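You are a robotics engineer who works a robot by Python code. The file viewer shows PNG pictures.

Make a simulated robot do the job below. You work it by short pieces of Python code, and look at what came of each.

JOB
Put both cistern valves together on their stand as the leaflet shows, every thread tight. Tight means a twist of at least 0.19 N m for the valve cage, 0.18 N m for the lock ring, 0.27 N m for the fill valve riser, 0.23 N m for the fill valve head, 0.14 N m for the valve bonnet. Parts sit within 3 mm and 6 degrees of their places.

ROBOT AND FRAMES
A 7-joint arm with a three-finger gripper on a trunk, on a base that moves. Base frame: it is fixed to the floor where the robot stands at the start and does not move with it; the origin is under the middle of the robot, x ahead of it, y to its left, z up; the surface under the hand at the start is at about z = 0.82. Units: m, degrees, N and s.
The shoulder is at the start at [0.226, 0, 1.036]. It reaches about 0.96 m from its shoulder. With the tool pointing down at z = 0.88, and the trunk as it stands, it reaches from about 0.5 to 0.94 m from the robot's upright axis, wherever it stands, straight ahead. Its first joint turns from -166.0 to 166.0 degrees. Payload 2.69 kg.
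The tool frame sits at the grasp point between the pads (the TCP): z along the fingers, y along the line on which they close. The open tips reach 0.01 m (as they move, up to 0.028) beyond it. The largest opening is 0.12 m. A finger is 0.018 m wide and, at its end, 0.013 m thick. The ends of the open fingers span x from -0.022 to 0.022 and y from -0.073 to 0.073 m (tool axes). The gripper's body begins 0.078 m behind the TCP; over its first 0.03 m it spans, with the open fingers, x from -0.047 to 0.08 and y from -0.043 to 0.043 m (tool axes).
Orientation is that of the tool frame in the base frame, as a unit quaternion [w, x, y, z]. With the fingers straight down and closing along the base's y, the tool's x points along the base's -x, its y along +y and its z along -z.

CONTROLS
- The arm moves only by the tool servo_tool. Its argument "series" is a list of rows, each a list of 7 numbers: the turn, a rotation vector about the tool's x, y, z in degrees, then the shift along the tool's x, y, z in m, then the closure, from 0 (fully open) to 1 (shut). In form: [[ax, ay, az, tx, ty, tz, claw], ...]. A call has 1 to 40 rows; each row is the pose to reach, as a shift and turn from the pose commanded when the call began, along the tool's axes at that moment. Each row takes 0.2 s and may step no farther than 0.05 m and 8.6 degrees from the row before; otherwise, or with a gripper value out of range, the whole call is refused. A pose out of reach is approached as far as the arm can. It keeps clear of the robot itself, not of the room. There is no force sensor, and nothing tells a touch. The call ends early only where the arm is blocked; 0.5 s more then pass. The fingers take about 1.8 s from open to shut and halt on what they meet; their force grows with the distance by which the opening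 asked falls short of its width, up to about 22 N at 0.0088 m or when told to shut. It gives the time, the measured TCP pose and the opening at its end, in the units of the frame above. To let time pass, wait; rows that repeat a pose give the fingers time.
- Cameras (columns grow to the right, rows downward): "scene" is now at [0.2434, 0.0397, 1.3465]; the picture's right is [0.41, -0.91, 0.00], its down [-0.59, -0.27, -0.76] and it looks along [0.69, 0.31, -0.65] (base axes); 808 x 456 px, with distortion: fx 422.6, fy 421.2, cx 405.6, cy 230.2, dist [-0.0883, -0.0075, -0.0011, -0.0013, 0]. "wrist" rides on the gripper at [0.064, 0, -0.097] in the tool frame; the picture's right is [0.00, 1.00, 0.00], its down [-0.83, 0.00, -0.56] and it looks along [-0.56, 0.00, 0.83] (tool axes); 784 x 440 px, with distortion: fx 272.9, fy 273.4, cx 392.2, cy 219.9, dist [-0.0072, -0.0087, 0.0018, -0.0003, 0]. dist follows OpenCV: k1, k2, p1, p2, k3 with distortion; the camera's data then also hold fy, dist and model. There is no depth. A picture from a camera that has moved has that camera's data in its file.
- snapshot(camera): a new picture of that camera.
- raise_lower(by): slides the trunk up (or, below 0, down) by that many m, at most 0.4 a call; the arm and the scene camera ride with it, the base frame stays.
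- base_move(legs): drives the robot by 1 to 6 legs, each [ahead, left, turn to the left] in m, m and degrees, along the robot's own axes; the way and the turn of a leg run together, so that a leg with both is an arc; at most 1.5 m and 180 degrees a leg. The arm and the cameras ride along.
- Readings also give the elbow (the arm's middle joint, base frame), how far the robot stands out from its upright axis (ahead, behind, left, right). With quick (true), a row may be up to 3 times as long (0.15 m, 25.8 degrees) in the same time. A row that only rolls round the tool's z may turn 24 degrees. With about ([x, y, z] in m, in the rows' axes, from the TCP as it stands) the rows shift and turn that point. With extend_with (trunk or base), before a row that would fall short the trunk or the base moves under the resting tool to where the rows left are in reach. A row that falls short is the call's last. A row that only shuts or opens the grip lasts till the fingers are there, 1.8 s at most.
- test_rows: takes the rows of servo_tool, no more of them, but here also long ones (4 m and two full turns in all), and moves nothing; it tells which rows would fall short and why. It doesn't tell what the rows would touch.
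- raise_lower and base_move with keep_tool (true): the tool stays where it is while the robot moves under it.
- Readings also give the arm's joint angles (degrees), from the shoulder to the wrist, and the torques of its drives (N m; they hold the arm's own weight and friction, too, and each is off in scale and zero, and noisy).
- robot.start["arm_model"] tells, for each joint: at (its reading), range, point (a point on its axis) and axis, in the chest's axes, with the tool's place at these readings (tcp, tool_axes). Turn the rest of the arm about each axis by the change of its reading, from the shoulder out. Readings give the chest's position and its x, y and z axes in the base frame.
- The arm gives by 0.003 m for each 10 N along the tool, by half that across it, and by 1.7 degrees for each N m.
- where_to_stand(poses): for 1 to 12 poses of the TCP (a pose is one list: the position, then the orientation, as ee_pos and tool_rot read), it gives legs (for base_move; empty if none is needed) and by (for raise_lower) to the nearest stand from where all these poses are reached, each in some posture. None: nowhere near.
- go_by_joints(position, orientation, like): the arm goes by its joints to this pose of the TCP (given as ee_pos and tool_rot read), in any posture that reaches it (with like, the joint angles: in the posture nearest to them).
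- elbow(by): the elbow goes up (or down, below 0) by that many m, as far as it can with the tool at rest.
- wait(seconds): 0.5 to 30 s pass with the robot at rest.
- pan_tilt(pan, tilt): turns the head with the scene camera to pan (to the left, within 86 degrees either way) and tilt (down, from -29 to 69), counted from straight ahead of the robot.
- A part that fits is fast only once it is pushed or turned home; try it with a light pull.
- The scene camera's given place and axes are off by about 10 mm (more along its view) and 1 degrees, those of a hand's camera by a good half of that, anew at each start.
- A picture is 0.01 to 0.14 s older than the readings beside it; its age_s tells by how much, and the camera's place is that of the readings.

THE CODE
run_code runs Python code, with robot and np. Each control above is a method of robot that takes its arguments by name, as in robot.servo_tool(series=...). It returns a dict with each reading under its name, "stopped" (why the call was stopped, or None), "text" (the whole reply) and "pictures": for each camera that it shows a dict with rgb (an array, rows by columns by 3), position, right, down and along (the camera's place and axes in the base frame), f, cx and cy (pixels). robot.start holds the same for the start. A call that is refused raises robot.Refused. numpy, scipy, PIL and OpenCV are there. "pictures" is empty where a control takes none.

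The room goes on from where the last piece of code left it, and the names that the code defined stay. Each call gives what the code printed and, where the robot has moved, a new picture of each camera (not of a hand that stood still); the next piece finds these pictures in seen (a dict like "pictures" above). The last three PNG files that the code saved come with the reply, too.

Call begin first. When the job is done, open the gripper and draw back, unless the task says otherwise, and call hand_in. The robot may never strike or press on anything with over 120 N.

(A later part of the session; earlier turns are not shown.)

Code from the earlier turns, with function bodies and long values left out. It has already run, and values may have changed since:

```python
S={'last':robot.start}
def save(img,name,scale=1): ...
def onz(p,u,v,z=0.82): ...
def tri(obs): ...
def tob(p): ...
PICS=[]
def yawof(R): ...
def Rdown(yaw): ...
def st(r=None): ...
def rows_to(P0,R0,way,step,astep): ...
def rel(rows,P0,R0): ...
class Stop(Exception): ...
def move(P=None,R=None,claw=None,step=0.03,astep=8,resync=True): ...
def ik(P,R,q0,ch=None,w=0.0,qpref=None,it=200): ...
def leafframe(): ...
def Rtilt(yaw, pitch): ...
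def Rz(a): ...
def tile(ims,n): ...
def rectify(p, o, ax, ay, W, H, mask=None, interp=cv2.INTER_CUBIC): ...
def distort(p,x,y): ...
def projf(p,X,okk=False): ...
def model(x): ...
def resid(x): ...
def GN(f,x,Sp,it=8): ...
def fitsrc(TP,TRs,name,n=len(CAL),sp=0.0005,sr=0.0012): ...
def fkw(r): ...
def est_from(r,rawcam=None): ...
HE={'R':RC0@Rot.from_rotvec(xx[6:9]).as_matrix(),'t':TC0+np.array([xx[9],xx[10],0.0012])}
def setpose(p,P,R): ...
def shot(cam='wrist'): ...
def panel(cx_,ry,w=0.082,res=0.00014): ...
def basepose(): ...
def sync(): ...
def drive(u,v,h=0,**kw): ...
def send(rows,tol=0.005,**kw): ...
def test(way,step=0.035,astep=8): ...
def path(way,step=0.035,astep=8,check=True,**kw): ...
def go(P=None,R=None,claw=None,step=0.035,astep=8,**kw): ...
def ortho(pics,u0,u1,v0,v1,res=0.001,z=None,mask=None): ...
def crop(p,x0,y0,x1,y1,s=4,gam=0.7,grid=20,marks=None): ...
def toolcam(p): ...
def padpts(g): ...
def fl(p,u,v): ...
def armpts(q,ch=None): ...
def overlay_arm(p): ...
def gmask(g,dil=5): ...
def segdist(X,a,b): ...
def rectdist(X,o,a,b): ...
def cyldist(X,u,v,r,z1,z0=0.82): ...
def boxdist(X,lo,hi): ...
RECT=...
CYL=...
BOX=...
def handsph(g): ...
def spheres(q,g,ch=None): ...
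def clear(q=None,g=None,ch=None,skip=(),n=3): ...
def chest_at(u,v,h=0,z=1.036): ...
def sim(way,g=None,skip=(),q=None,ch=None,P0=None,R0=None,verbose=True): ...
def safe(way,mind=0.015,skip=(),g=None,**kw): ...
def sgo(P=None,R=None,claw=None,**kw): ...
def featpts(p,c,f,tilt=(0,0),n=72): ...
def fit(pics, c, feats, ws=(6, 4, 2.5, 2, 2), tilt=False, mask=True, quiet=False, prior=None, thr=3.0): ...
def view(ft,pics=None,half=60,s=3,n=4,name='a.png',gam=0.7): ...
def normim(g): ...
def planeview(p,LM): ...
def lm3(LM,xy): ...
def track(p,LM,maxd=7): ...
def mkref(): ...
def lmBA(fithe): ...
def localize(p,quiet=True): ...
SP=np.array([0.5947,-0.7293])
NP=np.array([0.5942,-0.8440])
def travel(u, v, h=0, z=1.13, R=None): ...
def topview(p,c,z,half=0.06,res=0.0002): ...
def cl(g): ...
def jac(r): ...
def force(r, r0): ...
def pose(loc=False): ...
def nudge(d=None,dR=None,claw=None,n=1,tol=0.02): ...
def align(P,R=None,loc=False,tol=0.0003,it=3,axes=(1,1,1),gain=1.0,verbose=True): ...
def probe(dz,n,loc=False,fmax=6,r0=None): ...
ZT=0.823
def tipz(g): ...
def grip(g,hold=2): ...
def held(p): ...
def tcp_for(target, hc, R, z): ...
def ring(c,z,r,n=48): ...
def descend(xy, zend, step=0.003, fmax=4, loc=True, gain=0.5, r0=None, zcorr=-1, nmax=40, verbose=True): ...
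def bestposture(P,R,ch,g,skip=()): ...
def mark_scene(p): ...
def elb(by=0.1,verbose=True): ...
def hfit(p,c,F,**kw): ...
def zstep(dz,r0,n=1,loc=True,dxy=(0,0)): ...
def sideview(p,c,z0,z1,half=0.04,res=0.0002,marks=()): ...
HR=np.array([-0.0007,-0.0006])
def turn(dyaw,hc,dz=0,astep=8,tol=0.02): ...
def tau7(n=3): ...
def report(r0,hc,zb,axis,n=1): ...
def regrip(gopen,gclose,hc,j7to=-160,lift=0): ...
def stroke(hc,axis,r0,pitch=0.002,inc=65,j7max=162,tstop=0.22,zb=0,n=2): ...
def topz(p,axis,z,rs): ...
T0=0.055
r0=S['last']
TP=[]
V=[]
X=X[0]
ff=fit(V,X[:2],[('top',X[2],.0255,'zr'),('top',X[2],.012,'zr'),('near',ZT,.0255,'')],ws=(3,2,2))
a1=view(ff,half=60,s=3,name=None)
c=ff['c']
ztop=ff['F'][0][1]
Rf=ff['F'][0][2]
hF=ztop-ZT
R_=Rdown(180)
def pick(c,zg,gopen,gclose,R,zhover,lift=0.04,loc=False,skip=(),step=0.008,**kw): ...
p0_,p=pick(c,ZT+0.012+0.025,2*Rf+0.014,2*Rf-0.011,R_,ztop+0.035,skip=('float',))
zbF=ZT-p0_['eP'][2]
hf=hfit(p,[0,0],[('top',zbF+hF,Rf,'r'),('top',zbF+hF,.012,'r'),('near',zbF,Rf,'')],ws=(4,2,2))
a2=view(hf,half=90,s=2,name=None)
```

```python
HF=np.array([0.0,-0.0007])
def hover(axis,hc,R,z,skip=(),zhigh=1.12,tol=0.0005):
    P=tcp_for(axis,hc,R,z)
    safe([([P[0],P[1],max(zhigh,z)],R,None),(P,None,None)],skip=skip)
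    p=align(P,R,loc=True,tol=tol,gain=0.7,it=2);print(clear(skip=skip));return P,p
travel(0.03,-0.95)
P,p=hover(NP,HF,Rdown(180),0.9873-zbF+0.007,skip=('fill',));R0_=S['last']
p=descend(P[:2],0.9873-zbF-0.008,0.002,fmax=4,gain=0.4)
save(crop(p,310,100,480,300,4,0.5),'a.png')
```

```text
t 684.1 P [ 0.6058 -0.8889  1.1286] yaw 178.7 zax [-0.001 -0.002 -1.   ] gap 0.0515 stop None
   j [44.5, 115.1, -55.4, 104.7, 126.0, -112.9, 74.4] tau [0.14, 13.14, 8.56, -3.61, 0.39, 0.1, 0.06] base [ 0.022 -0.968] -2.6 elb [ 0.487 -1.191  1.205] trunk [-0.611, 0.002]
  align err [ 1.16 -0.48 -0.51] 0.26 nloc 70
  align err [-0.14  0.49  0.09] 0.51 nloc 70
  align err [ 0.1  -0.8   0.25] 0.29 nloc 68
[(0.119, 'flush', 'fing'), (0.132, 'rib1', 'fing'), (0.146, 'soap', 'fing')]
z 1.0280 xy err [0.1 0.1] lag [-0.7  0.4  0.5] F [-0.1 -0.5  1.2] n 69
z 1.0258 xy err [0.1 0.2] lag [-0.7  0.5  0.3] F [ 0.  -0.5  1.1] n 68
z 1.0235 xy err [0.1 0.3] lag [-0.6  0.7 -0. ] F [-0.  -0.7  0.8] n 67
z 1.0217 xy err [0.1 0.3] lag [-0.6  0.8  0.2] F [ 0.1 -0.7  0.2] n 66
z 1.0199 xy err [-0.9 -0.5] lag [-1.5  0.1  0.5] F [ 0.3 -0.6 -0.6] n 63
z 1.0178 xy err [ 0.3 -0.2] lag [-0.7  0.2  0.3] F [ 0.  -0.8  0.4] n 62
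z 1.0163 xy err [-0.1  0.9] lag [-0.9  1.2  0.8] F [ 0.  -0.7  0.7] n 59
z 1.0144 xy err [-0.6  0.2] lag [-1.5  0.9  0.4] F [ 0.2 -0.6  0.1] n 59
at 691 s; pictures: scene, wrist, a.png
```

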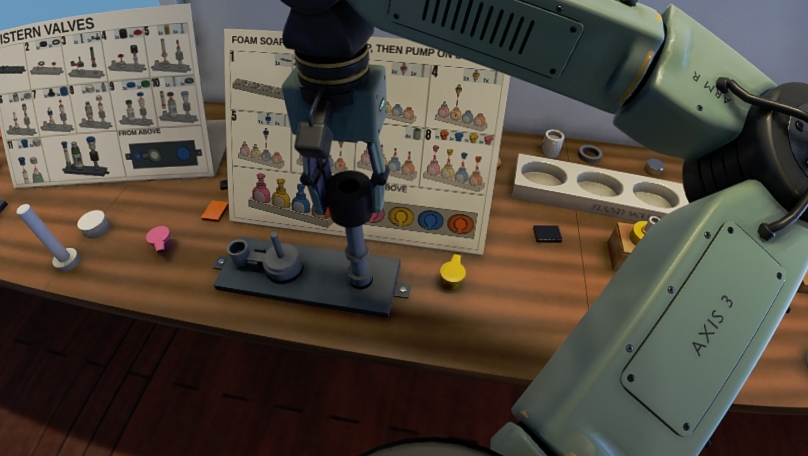

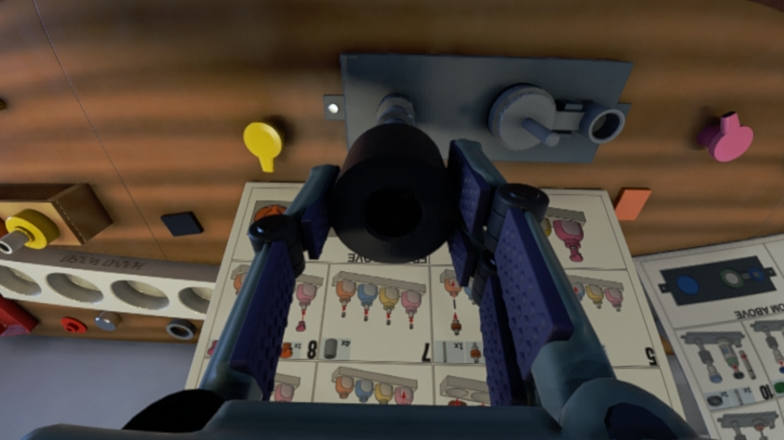

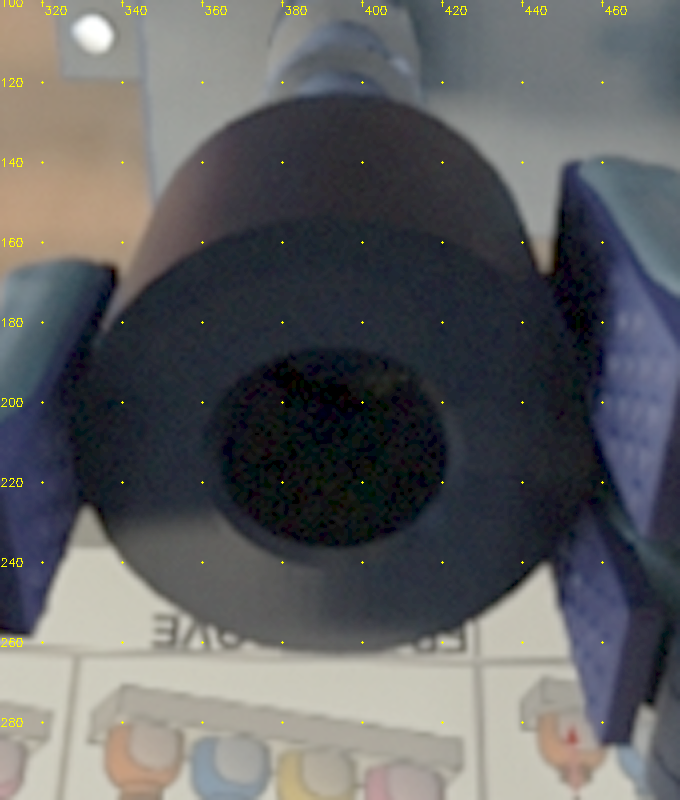

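```python
p=descend(P[:2],0.9035-zbF+0.004,0.007,fmax=6,gain=0.4);R0_=S['last']
p=descend(P[:2],0.9035-zbF-0.004,0.0012,fmax=7,gain=0.2,nmax=8);print('float bottom',p['eP'][2]+zbF)
```

```text
z 1.0072 xy err [ 0.5 -0.8] lag [-0.6 -0.1  0.2] F [-0.5  2.8  1.4] n 54
z 1.0006 xy err [ 0.4 -0.8] lag [-0.5 -0.4  0.7] F [-0.8  3.3  2.3] n 58
z 0.9931 xy err [ 0.4 -0.8] lag [-0.4 -0.7  0.2] F [-0.7  3.5  1.2] n 61
z 0.9851 xy err [ 0.4 -0.7] lag [-0.2 -1.  -0.9] F [-0.2  0.3 -0.5] n 53
z 0.9798 xy err [-0.1 -0.9] lag [-0.6 -1.4  0.9] F [0.8 2.8 1.4] n 52
z 0.9723 xy err [-0.2 -0.7] lag [-0.7 -1.6  0.4] F [ 0.5  1.5 -0.1] n 45
z 0.9643 xy err [ 0.1 -0.7] lag [-0.6 -1.8 -0.7] F [ 0.3 -0.3 -0.7] n 48
z 0.9563 xy err [-0.1  0.9] lag [-0.7 -0.5 -1.6] F [ 0.5 -0.3 -2.4] n 46
z 0.9502 xy err [-0.  1.] lag [-0.6 -0.  -0.7] F [ 0.3 -2.6  0.4] n 45
z 0.9437 xy err [0.  0.9] lag [-0.6  0.2 -0.3] F [ 0.3 -0.5 -1.3] n 37
z 0.9438 xy err [0.2 0. ] lag [-0.4 -0.3  0.6] F [ 0.5  0.3 -1.4] n 39
z 0.9427 xy err [ 0.1 -0.1] lag [-0.4 -0.4  0.3] F [ 0.3 -0.1  0.1] n 35
z 0.9416 xy err [ 0. -0.] lag [-0.5 -0.3  0.4] F [-0.2 -0.1 -0.6] n 36
z 0.9406 xy err [ 0.2 -0.8] lag [-0.3 -1.1  0.6] F [-0.   0.7 -1. ] n 34
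z 0.9401 xy err [ 0.2 -0.8] lag [-0.2 -1.3  1.3] F [0.6 0.8 0.8] n 31
z 0.9400 xy err [ 0.2 -0.8] lag [-0.2 -1.5  2.4] F [0.1 0.3 5.8] n 31
z 0.9400 xy err [ 0.2 -0.7] lag [-0.1 -1.5  3.6] F [-0.2 -2.6 11.2] n 31
contact
float bottom 0.9045350498183709
at 701 s; pictures: scene, wrist
```

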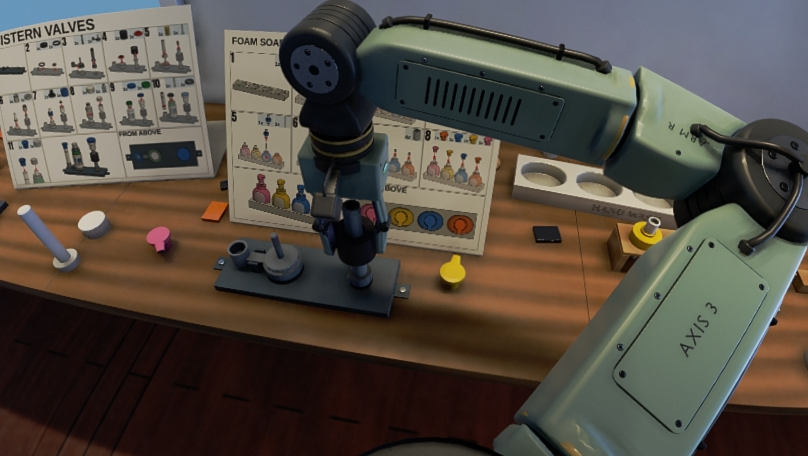

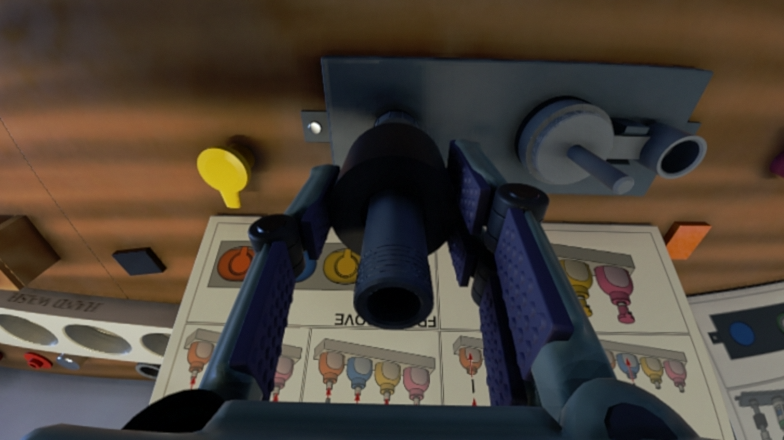

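```python
nudge([0,0,0.003]);grip(0.068);nudge([0,0,0.09],n=5);p=pose(True)
CYL['fillfloat']=(NP[0],NP[1],0.026,0.944)
travel(0.13,-1.5,R=Rdown(180))
r=robot.pan_tilt(pan=8,tilt=35);S['last']=r
V=[]
for P,y,pt in (([0.93,-1.43,1.02],180,8),([0.955,-1.435,0.91],180,12),([0.945,-1.435,0.9],130,5),([0.945,-1.435,0.9],235,5)):
    sgo(P,Rtilt(y,pt),cl(0.05));V.append(pose());print(clear())
st()
save(np.hstack([crop(a,320,90,470,260,2.5,0.6) for a in V]),'a.png')
```

```text
gap 0.0681
t 710.7 P [ 0.7117 -1.3876  1.1305] yaw -176.5 zax [ 0.  0. -1.] gap 0.0679 stop None
   j [44.9, 114.0, -54.3, 104.9, 125.5, -114.3, 73.1] tau [0.69, 12.76, 8.67, -3.25, 0.42, 0.17, 0.07] base [ 0.132 -1.491] 1.1 elb [ 0.614 -1.693  1.201] trunk [-0.611, 0.002]
[(0.061, 'wall', 'hand'), (0.065, 'cage', 'upper'), (0.144, 'wash', 'fing')]
[(0.044, 'wall', 'hand'), (0.044, 'wash', 'fing'), (0.046, 'cage', 'upper')]
[(0.027, 'wash', 'fing'), (0.034, 'wall', 'fing'), (0.04, 'cage', 'upper')]
[(0.023, 'wash', 'fing'), (0.035, 'cage', 'upper'), (0.039, 'wall', 'hand')]
t 720.5 P [ 0.944  -1.4341  0.8999] yaw -124.7 zax [ 0.048  0.074 -0.996] gap 0.0497 stop None
   j [39.1, 94.7, -80.5, 84.0, 94.7, -95.0, -8.6] tau [0.65, 20.95, 11.56, -0.28, 0.43, 0.03, 0.06] base [ 0.132 -1.491] 1.1 elb [ 0.665 -1.684  1.072] trunk [-0.611, 0.002]
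at 721 s; pictures: scene, wrist, a.png
```

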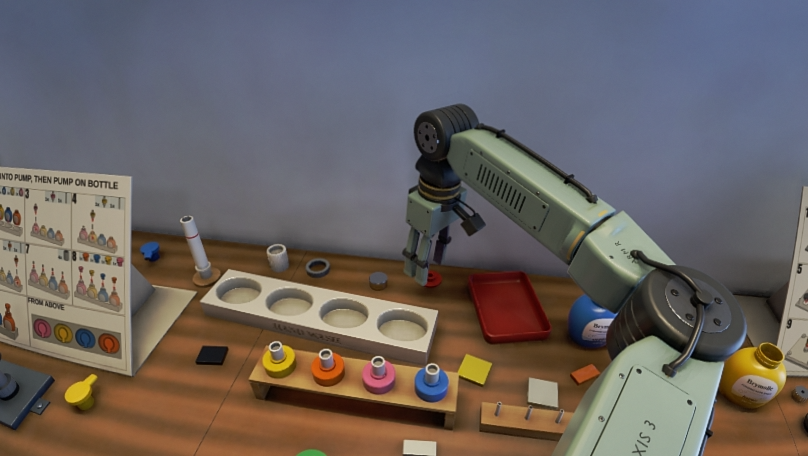

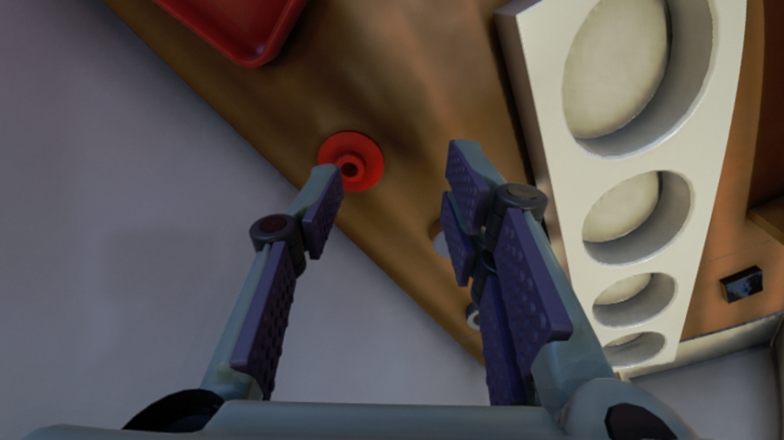

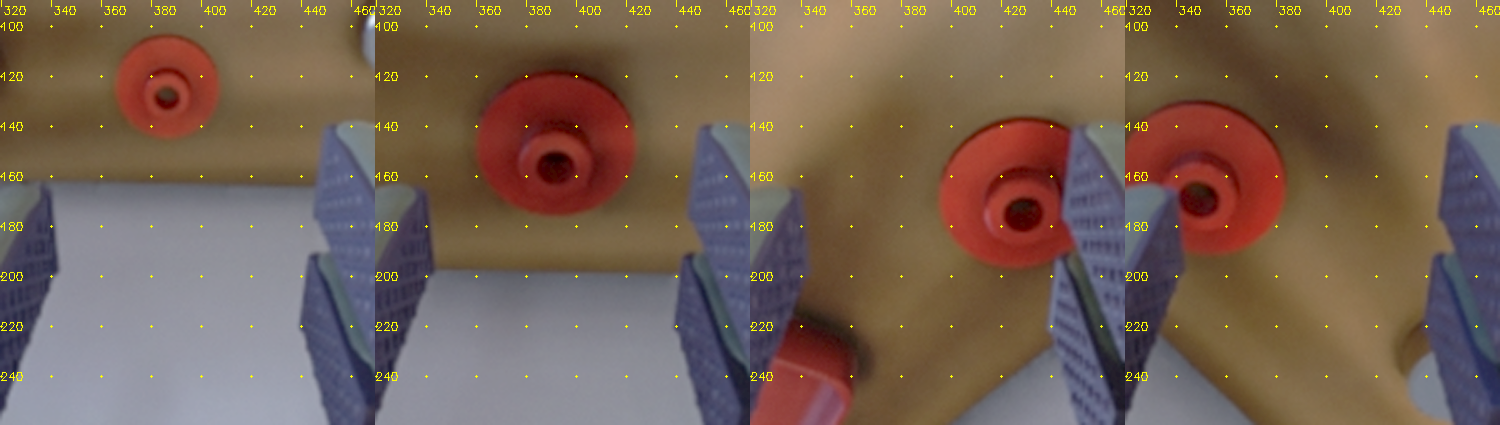

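```python
elb(0.08)
X=tri([(V[0],386,128),(V[1],391.5,156.5),(V[2],428.5,175),(V[3],349,169)]);print(X);X=X[0]
fr=fit(V,X[:2],[('top',X[2],.005,'zr'),('far',X[2],.01,'zr'),('far',.827,.022,'zr'),('near',ZT,.022,'r')],ws=(2,1.5,1.5));view(fr,half=40,s=4.5)
print('wall',onz(V[1],392,198,ZT),onz(V[0],392,163,ZT),onz(V[3],160,47,ZT),onz(V[3],400,287,ZT),onz(V[2],420,243,ZT))
print(tri([(V[1],392,198),(V[0],386,163)]))
```

```text
elbow z 1.1477 j [ 40. 109. -97.  84. 111. -81. -12.] dP [-1.   0.2 -0.5] None [(0.023, 'wash', 'fing'), (0.038, 'wall', 'hand')]
(array([ 0.976 , -1.4363,  0.8333]), [array([ 0.3, -0.1]), array([-0.2,  0.6]), array([-0.5, -0.5]), array([-0.4, -0. ])])
c [ 0.976 -1.436] tilt  [('top', np.float64(0.8336), np.float64(0.0051)), ('far', np.float64(0.8342), np.float64(0.0093)), ('far', np.float64(0.8255), np.float64(0.0219)), ('near', 0.823, np.float64(0.0214))] med px 0.35 n 644
wall [ 1.0214 -1.4355  0.823 ] [ 1.0235 -1.43    0.823 ] [ 1.017  -1.5455  0.823 ] [ 1.0229 -1.3044  0.823 ] [ 1.0227 -1.491   0.823 ]
(array([ 1.0276, -1.4364,  0.8161]), [array([-1.1,  0.1]), array([ 0.7, -0.1])])
at 722 s; pictures: scene, wrist, a.png
```

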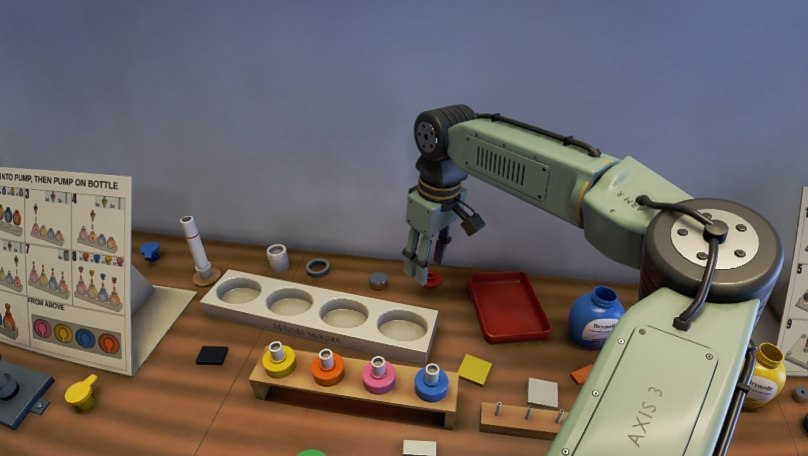

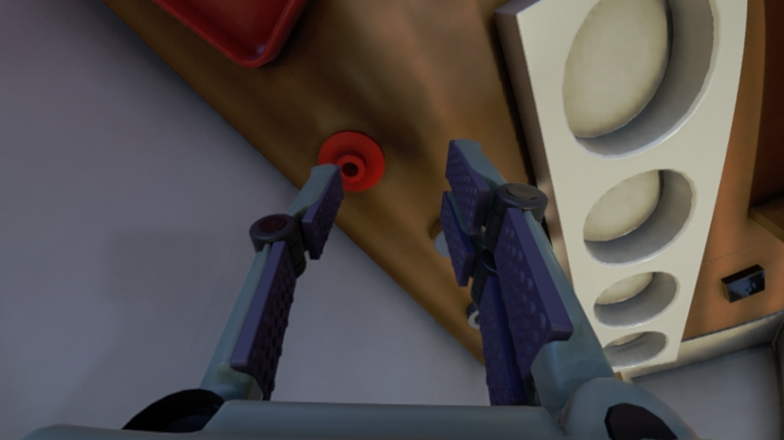

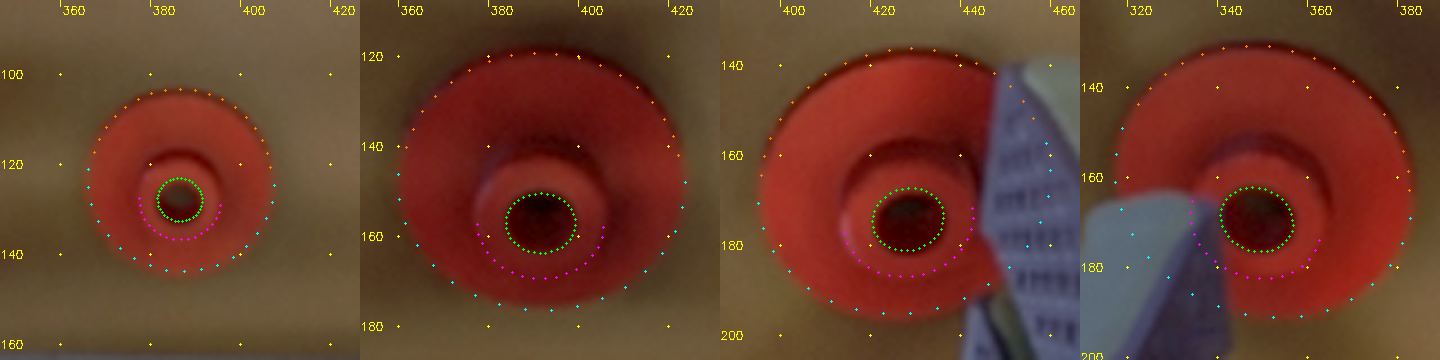

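```python
WALL=1.022
def clear(q=None,g=None,ch=None,skip=(),n=3):
    q=S['last']['joint angles'] if q is None else q;g=S['last']['finger_gap'] if g is None else g
    X,r,nm=spheres(q,g,ch);D={'wall':WALL-X[:,0]}
    for k,v in RECT.items():D[k]=rectdist(X,*v)
    for k,v in CYL.items():D[k]=cyldist(X,*v)
    for k,v in BOX.items():D[k]=boxdist(X,*v)
    o=sorted([(round(float((d-r).min()),3),k,nm[(d-r).argmin()]) for k,d in D.items() if k not in skip])
    return o[:n]
c=fr['c'];Rs=Rtilt(180,7.5);Pg=np.r_[c,0.8296]-tipz(0.019)*Rs[:,2];print(Pg)
sgo([0.95,-1.436,0.9],Rs,cl(0.032));sgo(Pg+[0,0,0.02],Rs,mind=0.008);elb(0.05)
p=descend(Pg[:2],Pg[2]+0.003,0.005,fmax=5,loc=False,gain=0.7)
p=descend(Pg[:2],Pg[2],0.0015,fmax=3,loc=False,gain=0.6);print(clear())
f2=fit([p],c,[tuple(f[:3])+('',) for f in fr['F']],ws=(3,2,1.5));view(f2,half=70,s=5)
```

```text
[ 0.9729 -1.436   0.8533]
elbow z 1.1811 j [  34.  116. -110.   82.  114.  -70.   42.] dP [0.  2.  0.4] None [(0.013, 'wall', 'hand'), (0.044, 'wash', 'fing')]
z 0.8678 xy err [-0.  -1.1] lag [-0.  -0.1 -0.5] F [ 0.1 -1.  -0.5] n None
z 0.8620 xy err [0.2 0.4] lag [ 0.2  0.6 -1.3] F [ 0.3 -0.6 -0.2] n None
z 0.8568 xy err [-0.2  0.4] lag [-0.1  0.9 -1.5] F [ 0.3 -1.  -0.3] n None
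z 0.8571 xy err [ 1.1 -1. ] lag [ 1.1 -0.2 -0.7] F [ 0.3 -0.7 -0. ] n None
z 0.8558 xy err [-1.   1.2] lag [-0.3  1.3 -1.2] F [-0.  -0.9  0.2] n None
z 0.8545 xy err [0.4 1.1] lag [ 0.6  1.9 -0.9] F [ 0.5  0.2 -0.8] n None
z 0.8540 xy err [-0.5  0.1] lag [-0.1  1.6 -0.2] F [ 0.6 -0.   0.1] n None
z 0.8539 xy err [-0.5  0.1] lag [-0.3  1.6  0.4] F [ 1.   0.1 -0.1] n None
z 0.8539 xy err [-0.5  0.2] lag [-0.7  1.8  1. ] F [-0.1 -0.1  2.4] n None
z 0.8537 xy err [-0.4  0.1] lag [-0.9  1.8  1.5] F [ 0.3 -0.2  3.7] n None
contact
[(0.013, 'wall', 'hand'), (0.041, 'wash', 'fing'), (0.064, 'cage', 'upper')]
c [ 0.9763 -1.435 ] tilt  [('top', np.float64(0.8336), np.float64(0.0051)), ('far', np.float64(0.8342), np.float64(0.0093)), ('far', np.float64(0.8255), np.float64(0.0219)), ('near', 0.823, np.float64(0.0214))] med px 0.29 n 151
at 730 s; pictures: scene, wrist, a.png
```

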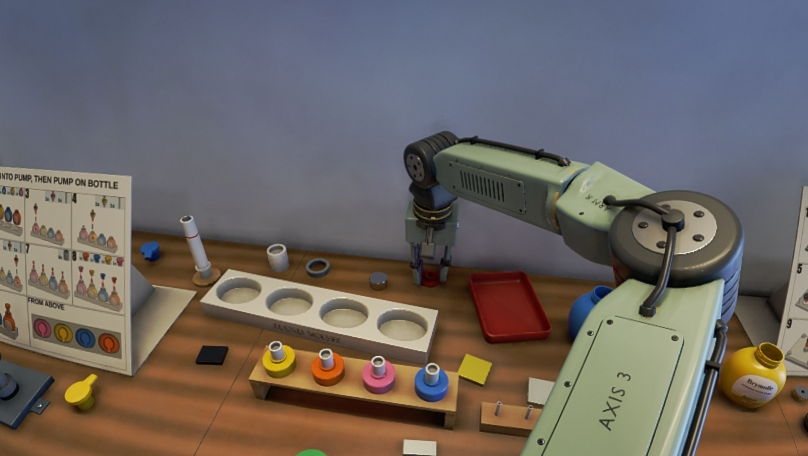

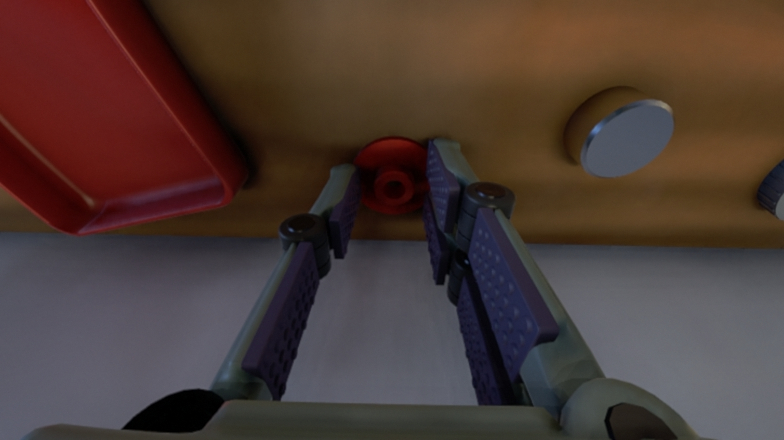

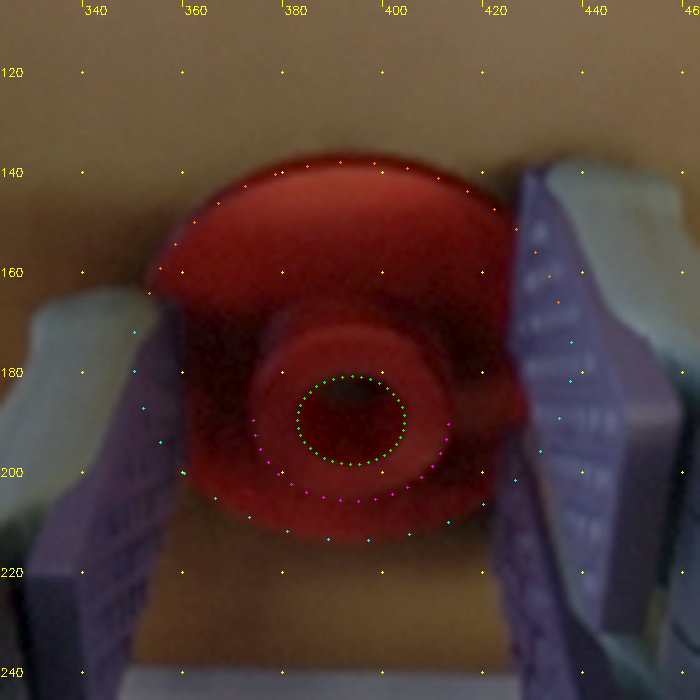

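```python
def heldR(p,Rref):
    q=dict(p);q['position']=Rref@HE['t'];q['right'],q['down'],q['along']=(Rref@HE['R']).T;return q
nudge([0.0003,0.0003,0.0017]);grip(0.008);p0_=pose();Rref=p0_['eR'];zb=ZT-p0_['eP'][2]
nudge([-0.002,0,0.012],n=4);nudge([-0.01,0,0.03],n=2);p=pose();st()
SF=[(f[0],f[1]-ZT+zb,f[2],'') for f in fr['F']]
c0=c-p0_['eP'][:2]
for q in (p0_,p):
    S['ztilt']=zb+0.008
    hs=fit([heldR(q,Rref)],c0,SF,ws=(4,2,1.5),tilt=True)
view(hs,half=70,s=5)
```

```text
gap 0.0191
t 734.2 P [ 0.9596 -1.4359  0.896 ] yaw 179.9 zax [ 0.133  0.    -0.991] gap 0.0191 stop None
   j [38.0, 109.5, -97.5, 84.7, 104.6, -79.4, 46.1] tau [0.19, 19.86, 10.14, -2.86, 0.3, 0.07, 0.02] base [ 0.132 -1.491] 1.1 elb [ 0.653 -1.666  1.148] trunk [-0.611, 0.002]
c [0.0041 0.0006] tilt [-0.5  0.6] [('top', np.float64(-0.0209), np.float64(0.0051)), ('far', np.float64(-0.0203), np.float64(0.0093)), ('far', np.float64(-0.0289), np.float64(0.0219)), ('near', np.float64(-0.0314), np.float64(0.0214))] med px 0.19 n 125
c [0.0039 0.0007] tilt [-0.1 -0.4] [('top', np.float64(-0.0209), np.float64(0.0051)), ('far', np.float64(-0.0203), np.float64(0.0093)), ('far', np.float64(-0.0289), np.float64(0.0219)), ('near', np.float64(-0.0314), np.float64(0.0214))] med px 0.21 n 129
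at 734 s; pictures: scene, wrist, a.png
```

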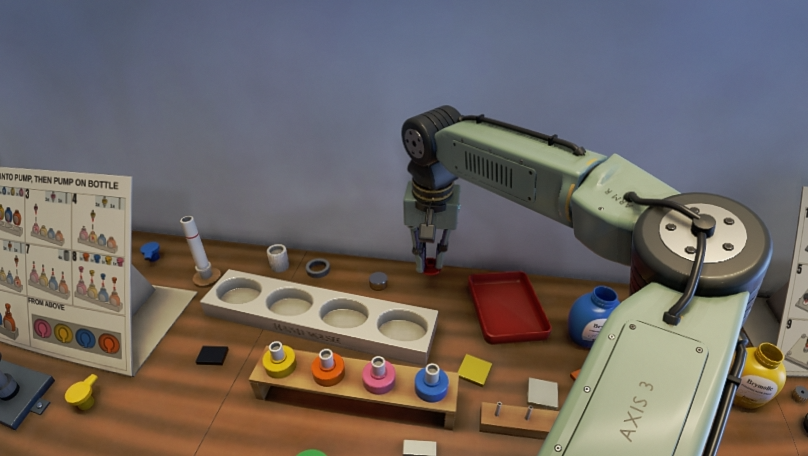

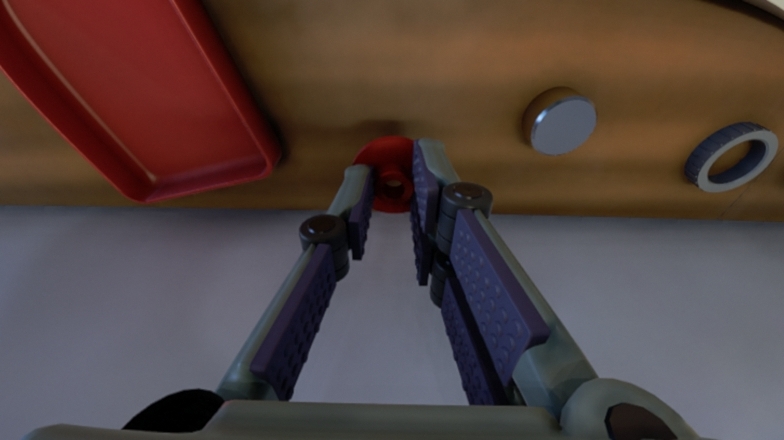

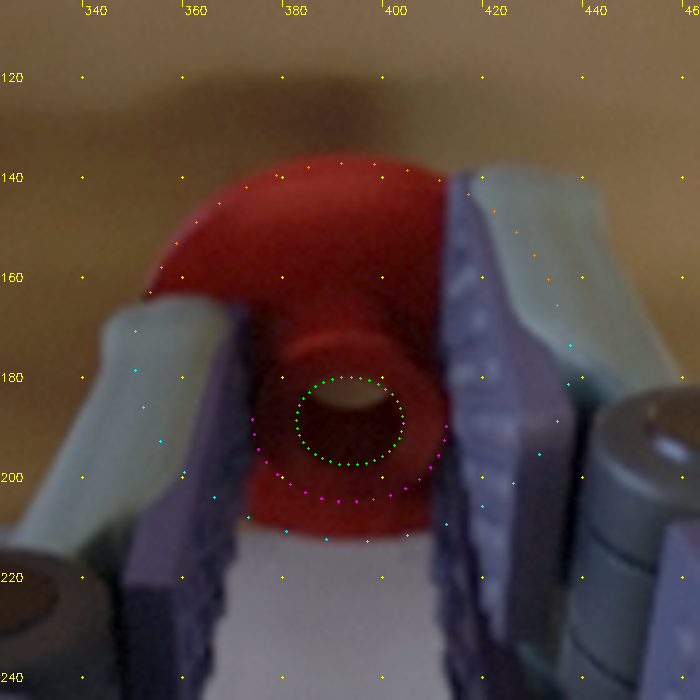

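```python
OFF=hs['c'].copy();zbS=zb
safe([([0.93,-1.436,1.0],None,None)],mind=0.01)
travel(0.03,-0.85)
r=robot.pan_tilt(pan=12,tilt=42);S['last']=r
def hover2(axis,off,R,z,skip=(),zhigh=1.12,tol=0.0005):
    P=np.r_[np.array(axis)-off,z]
    safe([([P[0],P[1],max(zhigh,z)],R,None),(P,None,None)],skip=skip)
    p=align(P,R,loc=True,tol=tol,gain=0.7,it=2);print(clear(skip=skip));return P,p
P,p=hover2(SP,OFF,Rref,0.9135-zbS+0.006,skip=('flush',));R0_=S['last']
hs=fit([heldR(p,Rref)],OFF,SF,ws=(2,1.5),tilt=True)
p=descend(P[:2],0.9135-zbS-0.012,0.0015,fmax=2.5,gain=0.4)
save(crop(p,330,110,460,240,6,0.6),'a.png')
```

```text
t 743.9 P [ 0.6197 -0.747   1.1291] yaw 178.9 zax [ 0.133 -0.001 -0.991] gap 0.0191 stop None
   j [49.9, 119.0, -54.2, 109.8, 123.9, -106.6, 75.2] tau [0.63, 11.56, 7.99, -4.28, 0.18, 0.05, 0.02] base [ 0.043 -0.852] -0.3 elb [ 0.483 -1.064  1.225] trunk [-0.61, 0.003]
  align err [1.36 0.59 1.32] 0.19 nloc 55
  align err [0.32 0.39 0.19] 0.20 nloc 57
[(0.064, 'fillfloat', 'fing'), (0.068, 'fill', 'fing'), (0.086, 'stand', 'fing')]
c [0.0037 0.0005] tilt [-1.5  1. ] [('top', np.float64(-0.0209), np.float64(0.0051)), ('far', np.float64(-0.0203), np.float64(0.0093)), ('far', np.float64(-0.0289), np.float64(0.0219)), ('near', np.float64(-0.0314), np.float64(0.0214))] med px 0.34 n 131
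z 0.9507 xy err [-0.3 -0.4] lag [-1.4 -1.   0.3] F [ 0.6 -0.3 -1.5] n 57
z 0.9486 xy err [-0.3 -0.4] lag [-1.5 -1.1 -0.3] F [ 0.8 -0.3 -2.1] n 56
z 0.9477 xy err [-0.2 -0.4] lag [-1.5 -1.3  0.3] F [ 0.3 -0.6 -0.7] n 54
z 0.9454 xy err [-0.4  0.8] lag [-1.8 -0.3 -0.5] F [ 0.4 -0.6  0.1] n 52
z 0.9440 xy err [0.4 0.9] lag [-1.2  0.2 -0.4] F [ 0.2 -0.3 -1.1] n 54
z 0.9438 xy err [0.2 0.3] lag [-1.2 -0.   0.9] F [-0.2  0.5  0.4] n 51
z 0.9422 xy err [0.3 0.4] lag [-1.   0.1  0.8] F [-2.4 -1.   1.5] n 52
z 0.9407 xy err [0.2 0.4] lag [-1.   0.3  0.8] F [-2.2 -0.9  1. ] n 51
z 0.9389 xy err [-0.1 -0.1] lag [-1.2  0.   0.5] F [-0.4  1.8 -1. ] n 52
z 0.9359 xy err [-0.1 -0. ] lag [-1.3  0.  -1. ] F [-0.5  0.8 -0.2] n 52
z 0.9352 xy err [0.2 0.2] lag [-1.   0.3 -0.2] F [-2.7 -0.1  2.3] n 51
z 0.9338 xy err [0.2 0.3] lag [-0.9  0.5 -0. ] F [-2.8 -0.5  1.7] n 53
z 0.9325 xy err [0.2 0.4] lag [-0.8  0.7 -0.4] F [-1.8 -0.2 -1.5] n 53
at 754 s; pictures: scene, wrist, a.png
```

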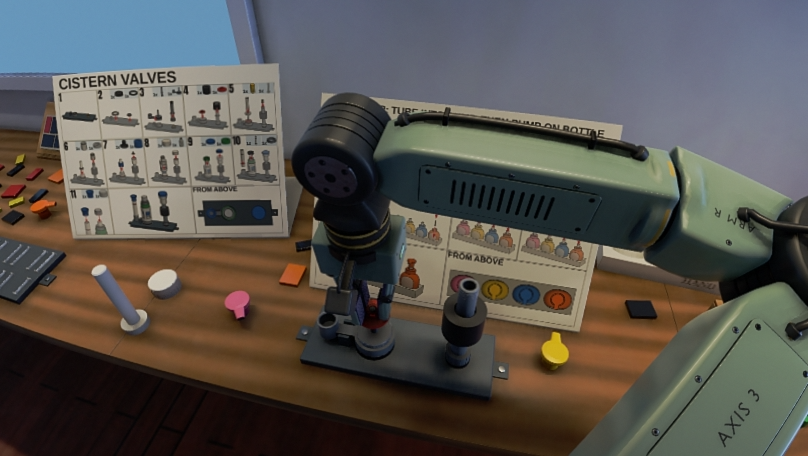

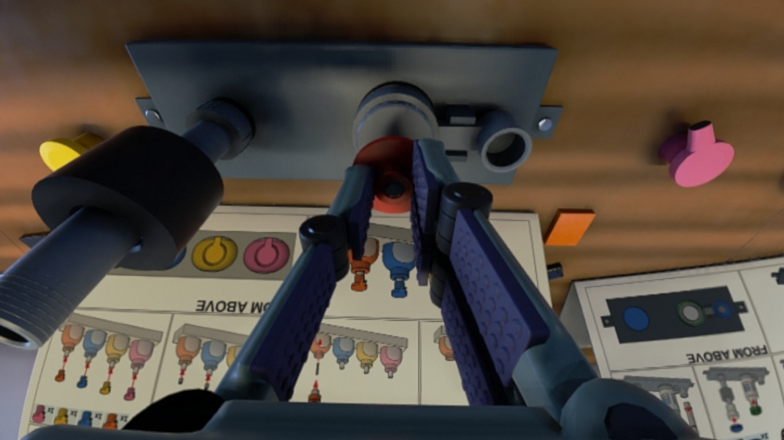

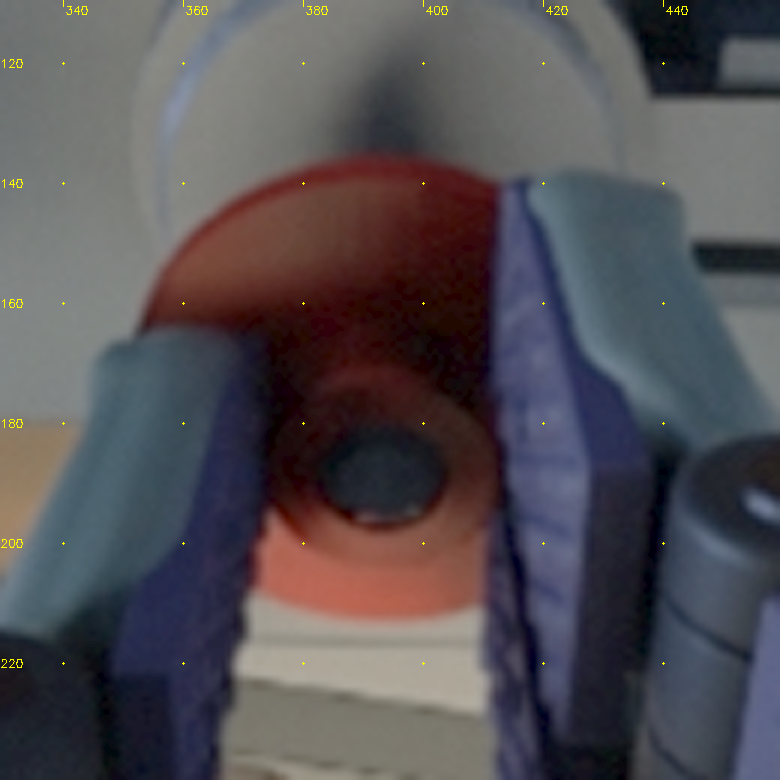

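```python
p=descend(P[:2],0.8656-zbS+0.003,0.004,fmax=5,gain=0.3);R0_=S['last']
p=descend(P[:2],0.8656-zbS-0.003,0.001,fmax=5,gain=0.2,nmax=8);print('seal bottom',p['eP'][2]+zbS)
hs=fit([heldR(p,Rref)],OFF,SF,ws=(2,1.5),tilt=True)
save(crop(p,330,110,460,260,6,0.6),'a.png')
```

```text
z 0.9289 xy err [-0.  -0.1] lag [-1.   0.3 -0.1] F [0.6 1.8 1.8] n 51
z 0.9246 xy err [-0.2 -0.1] lag [-1.1  0.2 -0.4] F [0.3 2.1 2.3] n 49
z 0.9217 xy err [-0.1 -0.1] lag [-1.1  0.2  0.7] F [-0.9  2.7  2.5] n 46
z 0.9173 xy err [-0.1 -0.1] lag [-1.1  0.2  0.3] F [-0.1  2.7  3.7] n 39
z 0.9121 xy err [-0.   0.1] lag [-1.1  0.3 -0.9] F [ 2.   0.8 -0.1] n 34
z 0.9069 xy err [-0.  0.] lag [-1.1  0.3 -2.1] F [2.5 0.1 1.4] n 30
z 0.9040 xy err [0.3 0.4] lag [-0.8  0.7 -1. ] F [-0.3 -0.6  2.6] n 25
z 0.8997 xy err [0.1 0.4] lag [-0.9  0.8 -1.3] F [ 2.3 -0.1  1. ] n 22
z 0.8992 xy err [0.3 0.6] lag [-0.7  1.1 -0.8] F [-1.9 -0.3 -0.1] n 21
z 0.8985 xy err [0. 0.] lag [-0.9  0.6 -0.5] F [-1.   1.1 -0.9] n 22
z 0.8983 xy err [-0.1 -0.1] lag [-1.1  0.5  0.3] F [-1.4  3.   2.2] n 21
z 0.8981 xy err [-0.1 -0.2] lag [-1.   0.4  1.1] F [-3.6  3.   5.4] n 22
contact
seal bottom 0.8666410200624936
c [0.0034 0.0004] tilt [-1.  -0.6] [('top', np.float64(-0.0209), np.float64(0.0051)), ('far', np.float64(-0.0203), np.float64(0.0093)), ('far', np.float64(-0.0289), np.float64(0.0219)), ('near', np.float64(-0.0314), np.float64(0.0214))] med px 0.34 n 98
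at 760 s; pictures: scene, wrist, a.png
```

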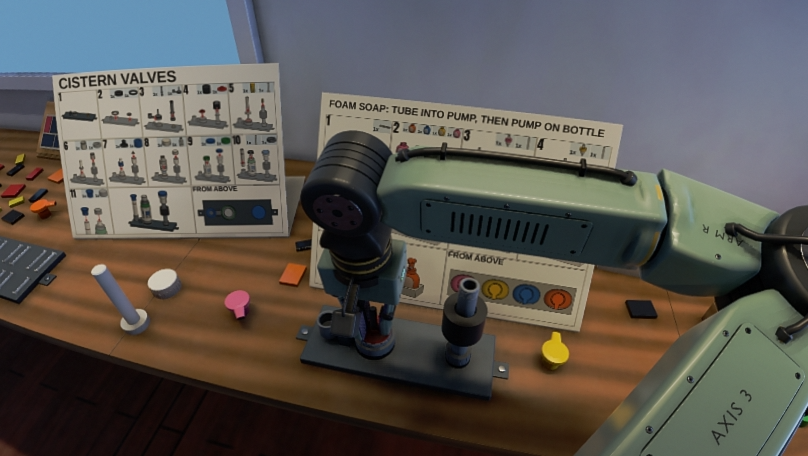

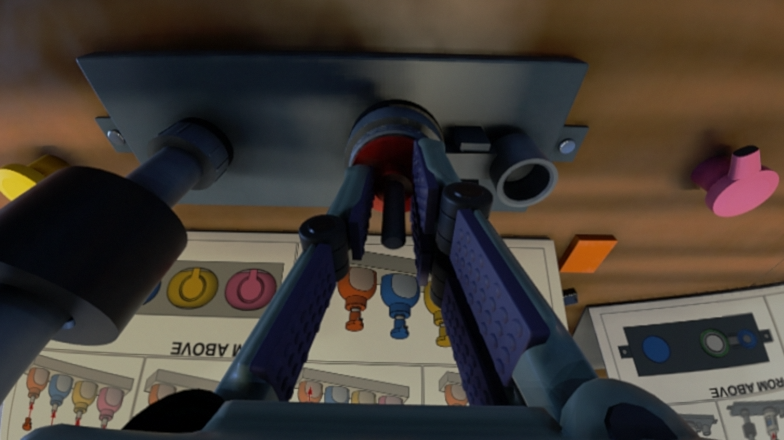

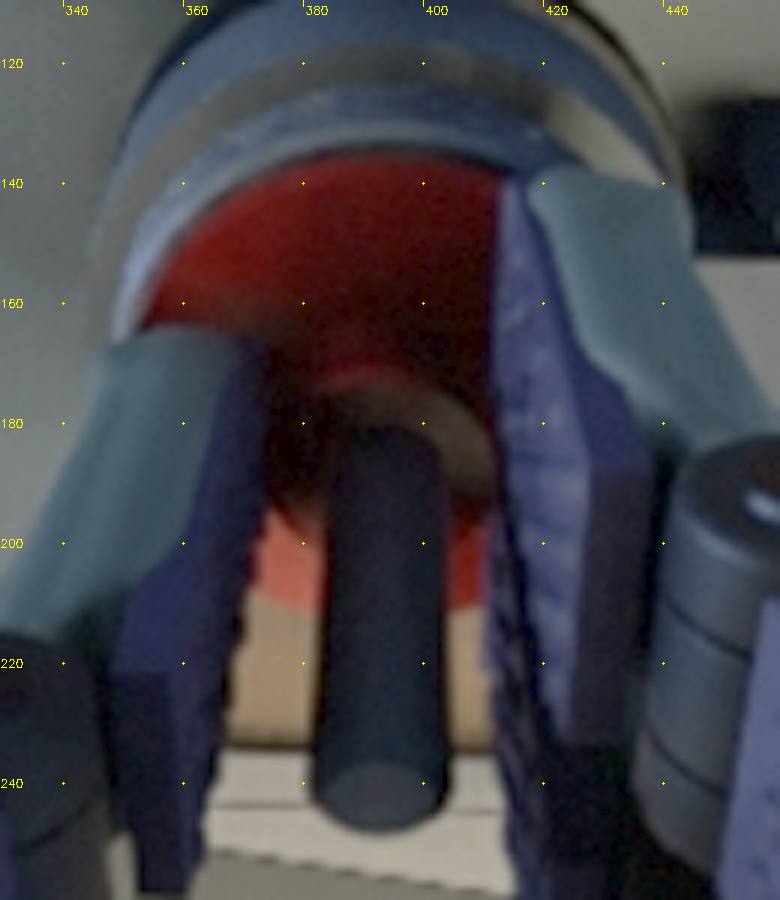

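```python
nudge([0,0,0.0015]);grip(0.026);nudge([0,0,0.002]);grip(0.036);nudge([0,0,0.06],n=4);ps_=pose(True)
fsl=fit([ps_],SP,[('far',.8695,.0219,'z'),('near',.866,.0214,'')],prior=lambda x:(x[:2]-SP)*1e5,ws=(2,1.5));a0=view(fsl,half=60,s=3,name=None)
travel(0.04,-1.36,R=Rdown(180))
V=[]
for P,y in (([0.585,-1.27,0.93],180),([0.585,-1.27,0.90],125),([0.585,-1.27,0.9],240),([0.555,-1.27,0.89],180)):
    sgo(P,Rdown(y),cl(0.06));V.append(pose())
print(clear());st()
save(np.hstack([a0]+[crop(a,365,120,425,240,3,0.6) for a in V]),'a.png')
```

```text
gap 0.0265
gap 0.0365
c [ 0.5947 -0.7293] tilt  [('far', np.float64(0.8692), 0.0219), ('near', 0.866, 0.0214)] med px 0.46 n 75
t 771.7 P [ 0.6185 -1.2676  1.131 ] yaw -179.9 zax [ 0.001  0.004 -1.   ] gap 0.0365 stop None
   j [45.2, 115.4, -55.3, 104.3, 126.1, -112.9, 74.5] tau [0.69, 13.2, 8.45, -3.6, 0.4, 0.07, 0.04] base [ 0.038 -1.365] 0.3 elb [ 0.503 -1.571  1.205] trunk [-0.61, 0.003]
[(0.104, 'cage', 'upper'), (0.107, 'rack', 'fing'), (0.205, 'wash', 'fing')]
t 780.9 P [ 0.556  -1.2676  0.8901] yaw 180.0 zax [ 0.004 -0.006 -1.   ] gap 0.0594 stop None
   j [53.5, 104.3, -76.8, 138.3, 109.1, -88.2, 86.0] tau [0.66, 11.06, 8.25, -2.1, 0.29, 0.04, 0.05] base [ 0.038 -1.365] 0.3 elb [ 0.499 -1.628  1.129] trunk [-0.61, 0.003]
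at 781 s; pictures: scene, wrist, a.png
```

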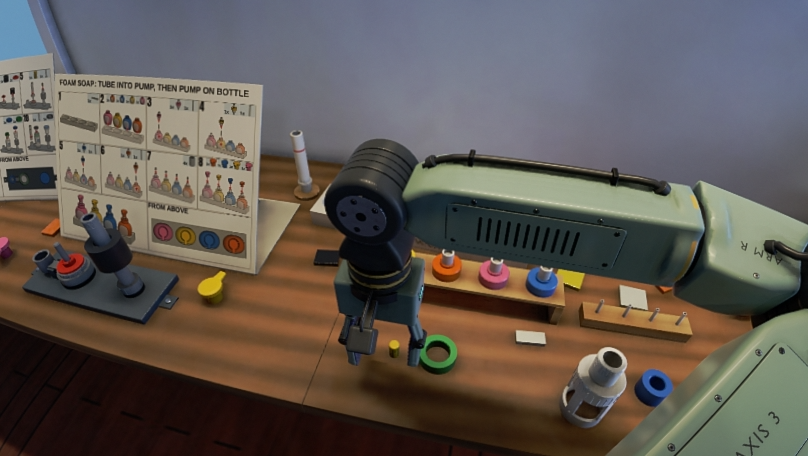

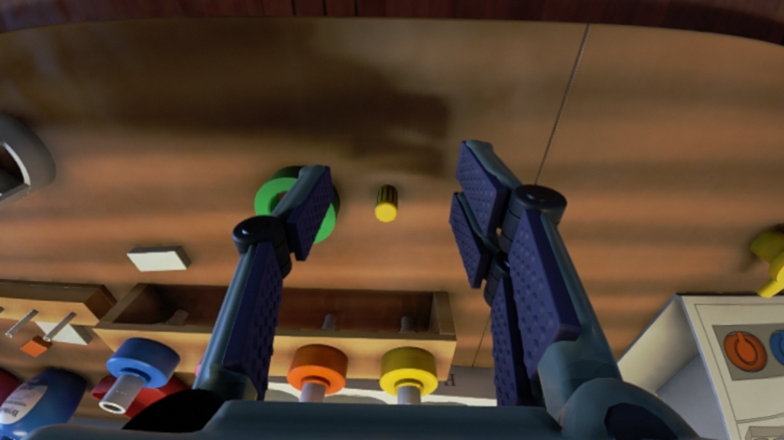

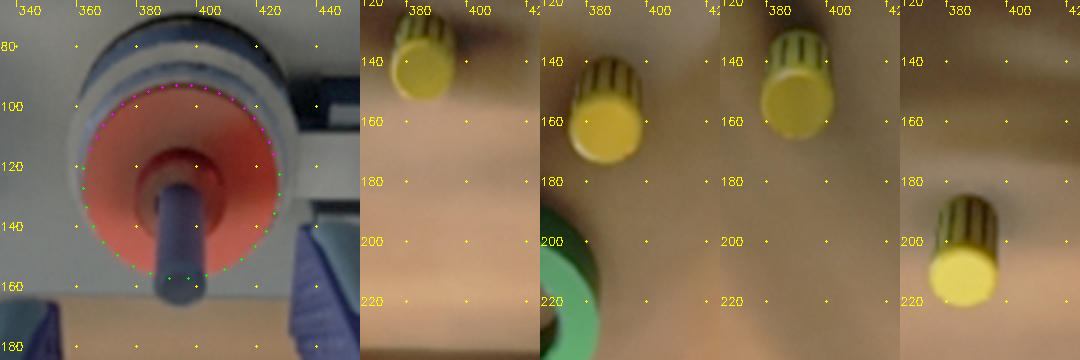

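```python
X=tri([(V[0],385,142.5),(V[1],386.5,162.5),(V[2],390,154),(V[3],385.5,212)]);print(X);X=X[0]
fy=fit(V,X[:2],[('top',X[2],.0068,'zr'),('near',ZT,.0068,'r')],ws=(2,1.5,1.5));view(fy,half=30,s=6)
X=tri([(V[0],300,145),(V[3],290,208)])
# riser bore floor, from the earlier top views (riser then stood on the bench)
old=[q for q in PICS if q['cam']=='wrist' and 'eP' in q and np.linalg.norm(q['eP']-[0.553,-0.993,1.05])<0.005][:3]
fb_=fit(old,[0.5555,-0.9923],[('far',.9661,.0072,'z'),('far',.947,.0072,'z')],ws=(2,1.5),prior=lambda x:(x[:2]-[0.5555,-0.9923])*1e4);view(fb_,half=25,s=8,name='b.png')
```

```text
(array([ 0.5844, -1.2729,  0.8463]), [array([0.5, 1.1]), array([-1.1, -0.2]), array([-0.4, -0.4]), array([ 0.4, -0.3])])
c [ 0.5842 -1.273 ] tilt  [('top', np.float64(0.847), np.float64(0.0068)), ('near', 0.823, np.float64(0.0067))] med px 0.37 n 434
c [ 0.5555 -0.9923] tilt  [('far', np.float64(0.9659), 0.0072), ('far', np.float64(0.9514), 0.0072)] med px 0.20 n 214
at 781 s; pictures: a.png, b.png
```

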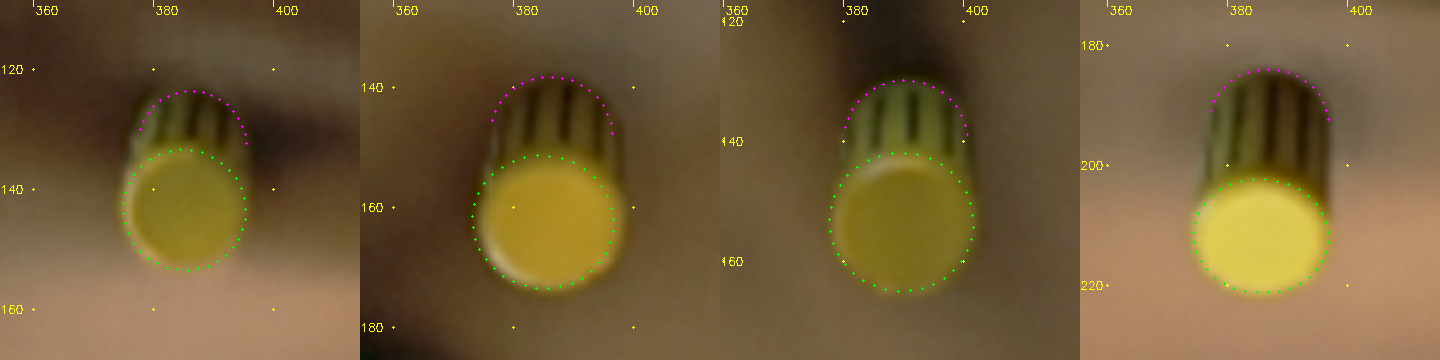

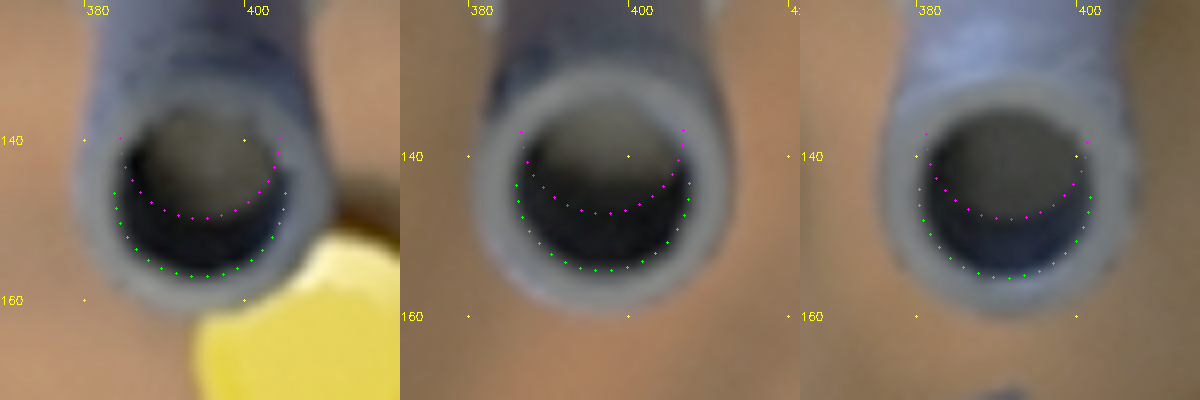

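```python
c=fy['c'];R_=Rdown(180)
p0_,p=pick(c-[0,0.001],0.8405+tipz(0.0125),0.028,0.003,R_,0.885,step=0.005)
zbY=ZT-p0_['eP'][2];S['ztilt']=zbY+0.02
hy=hfit(p,[0,-.001],[('top',zbY+.024,.0068,''),('near',zbY,.0067,''),('sil',zbY+.002,.0067,zbY+.012,'')],ws=(4,2,1.5),tilt=True);view(hy,half=40,s=8)
```

```text
z 0.8630 xy err [-0.   1.1] lag [ 0.4  1.1 -0.7] F [ 0.7  0.7 -2.5] n None
gap 0.0125
grasp z [ 0.5843 -1.2728  0.8629] gap 0.0125
c [ 0.0009 -0.0009] tilt [ 0.5 -2.1] [('top', np.float64(-0.0159), 0.0068), ('near', np.float64(-0.0399), 0.0067), ('sil', np.float64(-0.0379), 0.0067)] med px 0.39 n 146
at 788 s; pictures: scene, wrist, a.png
```

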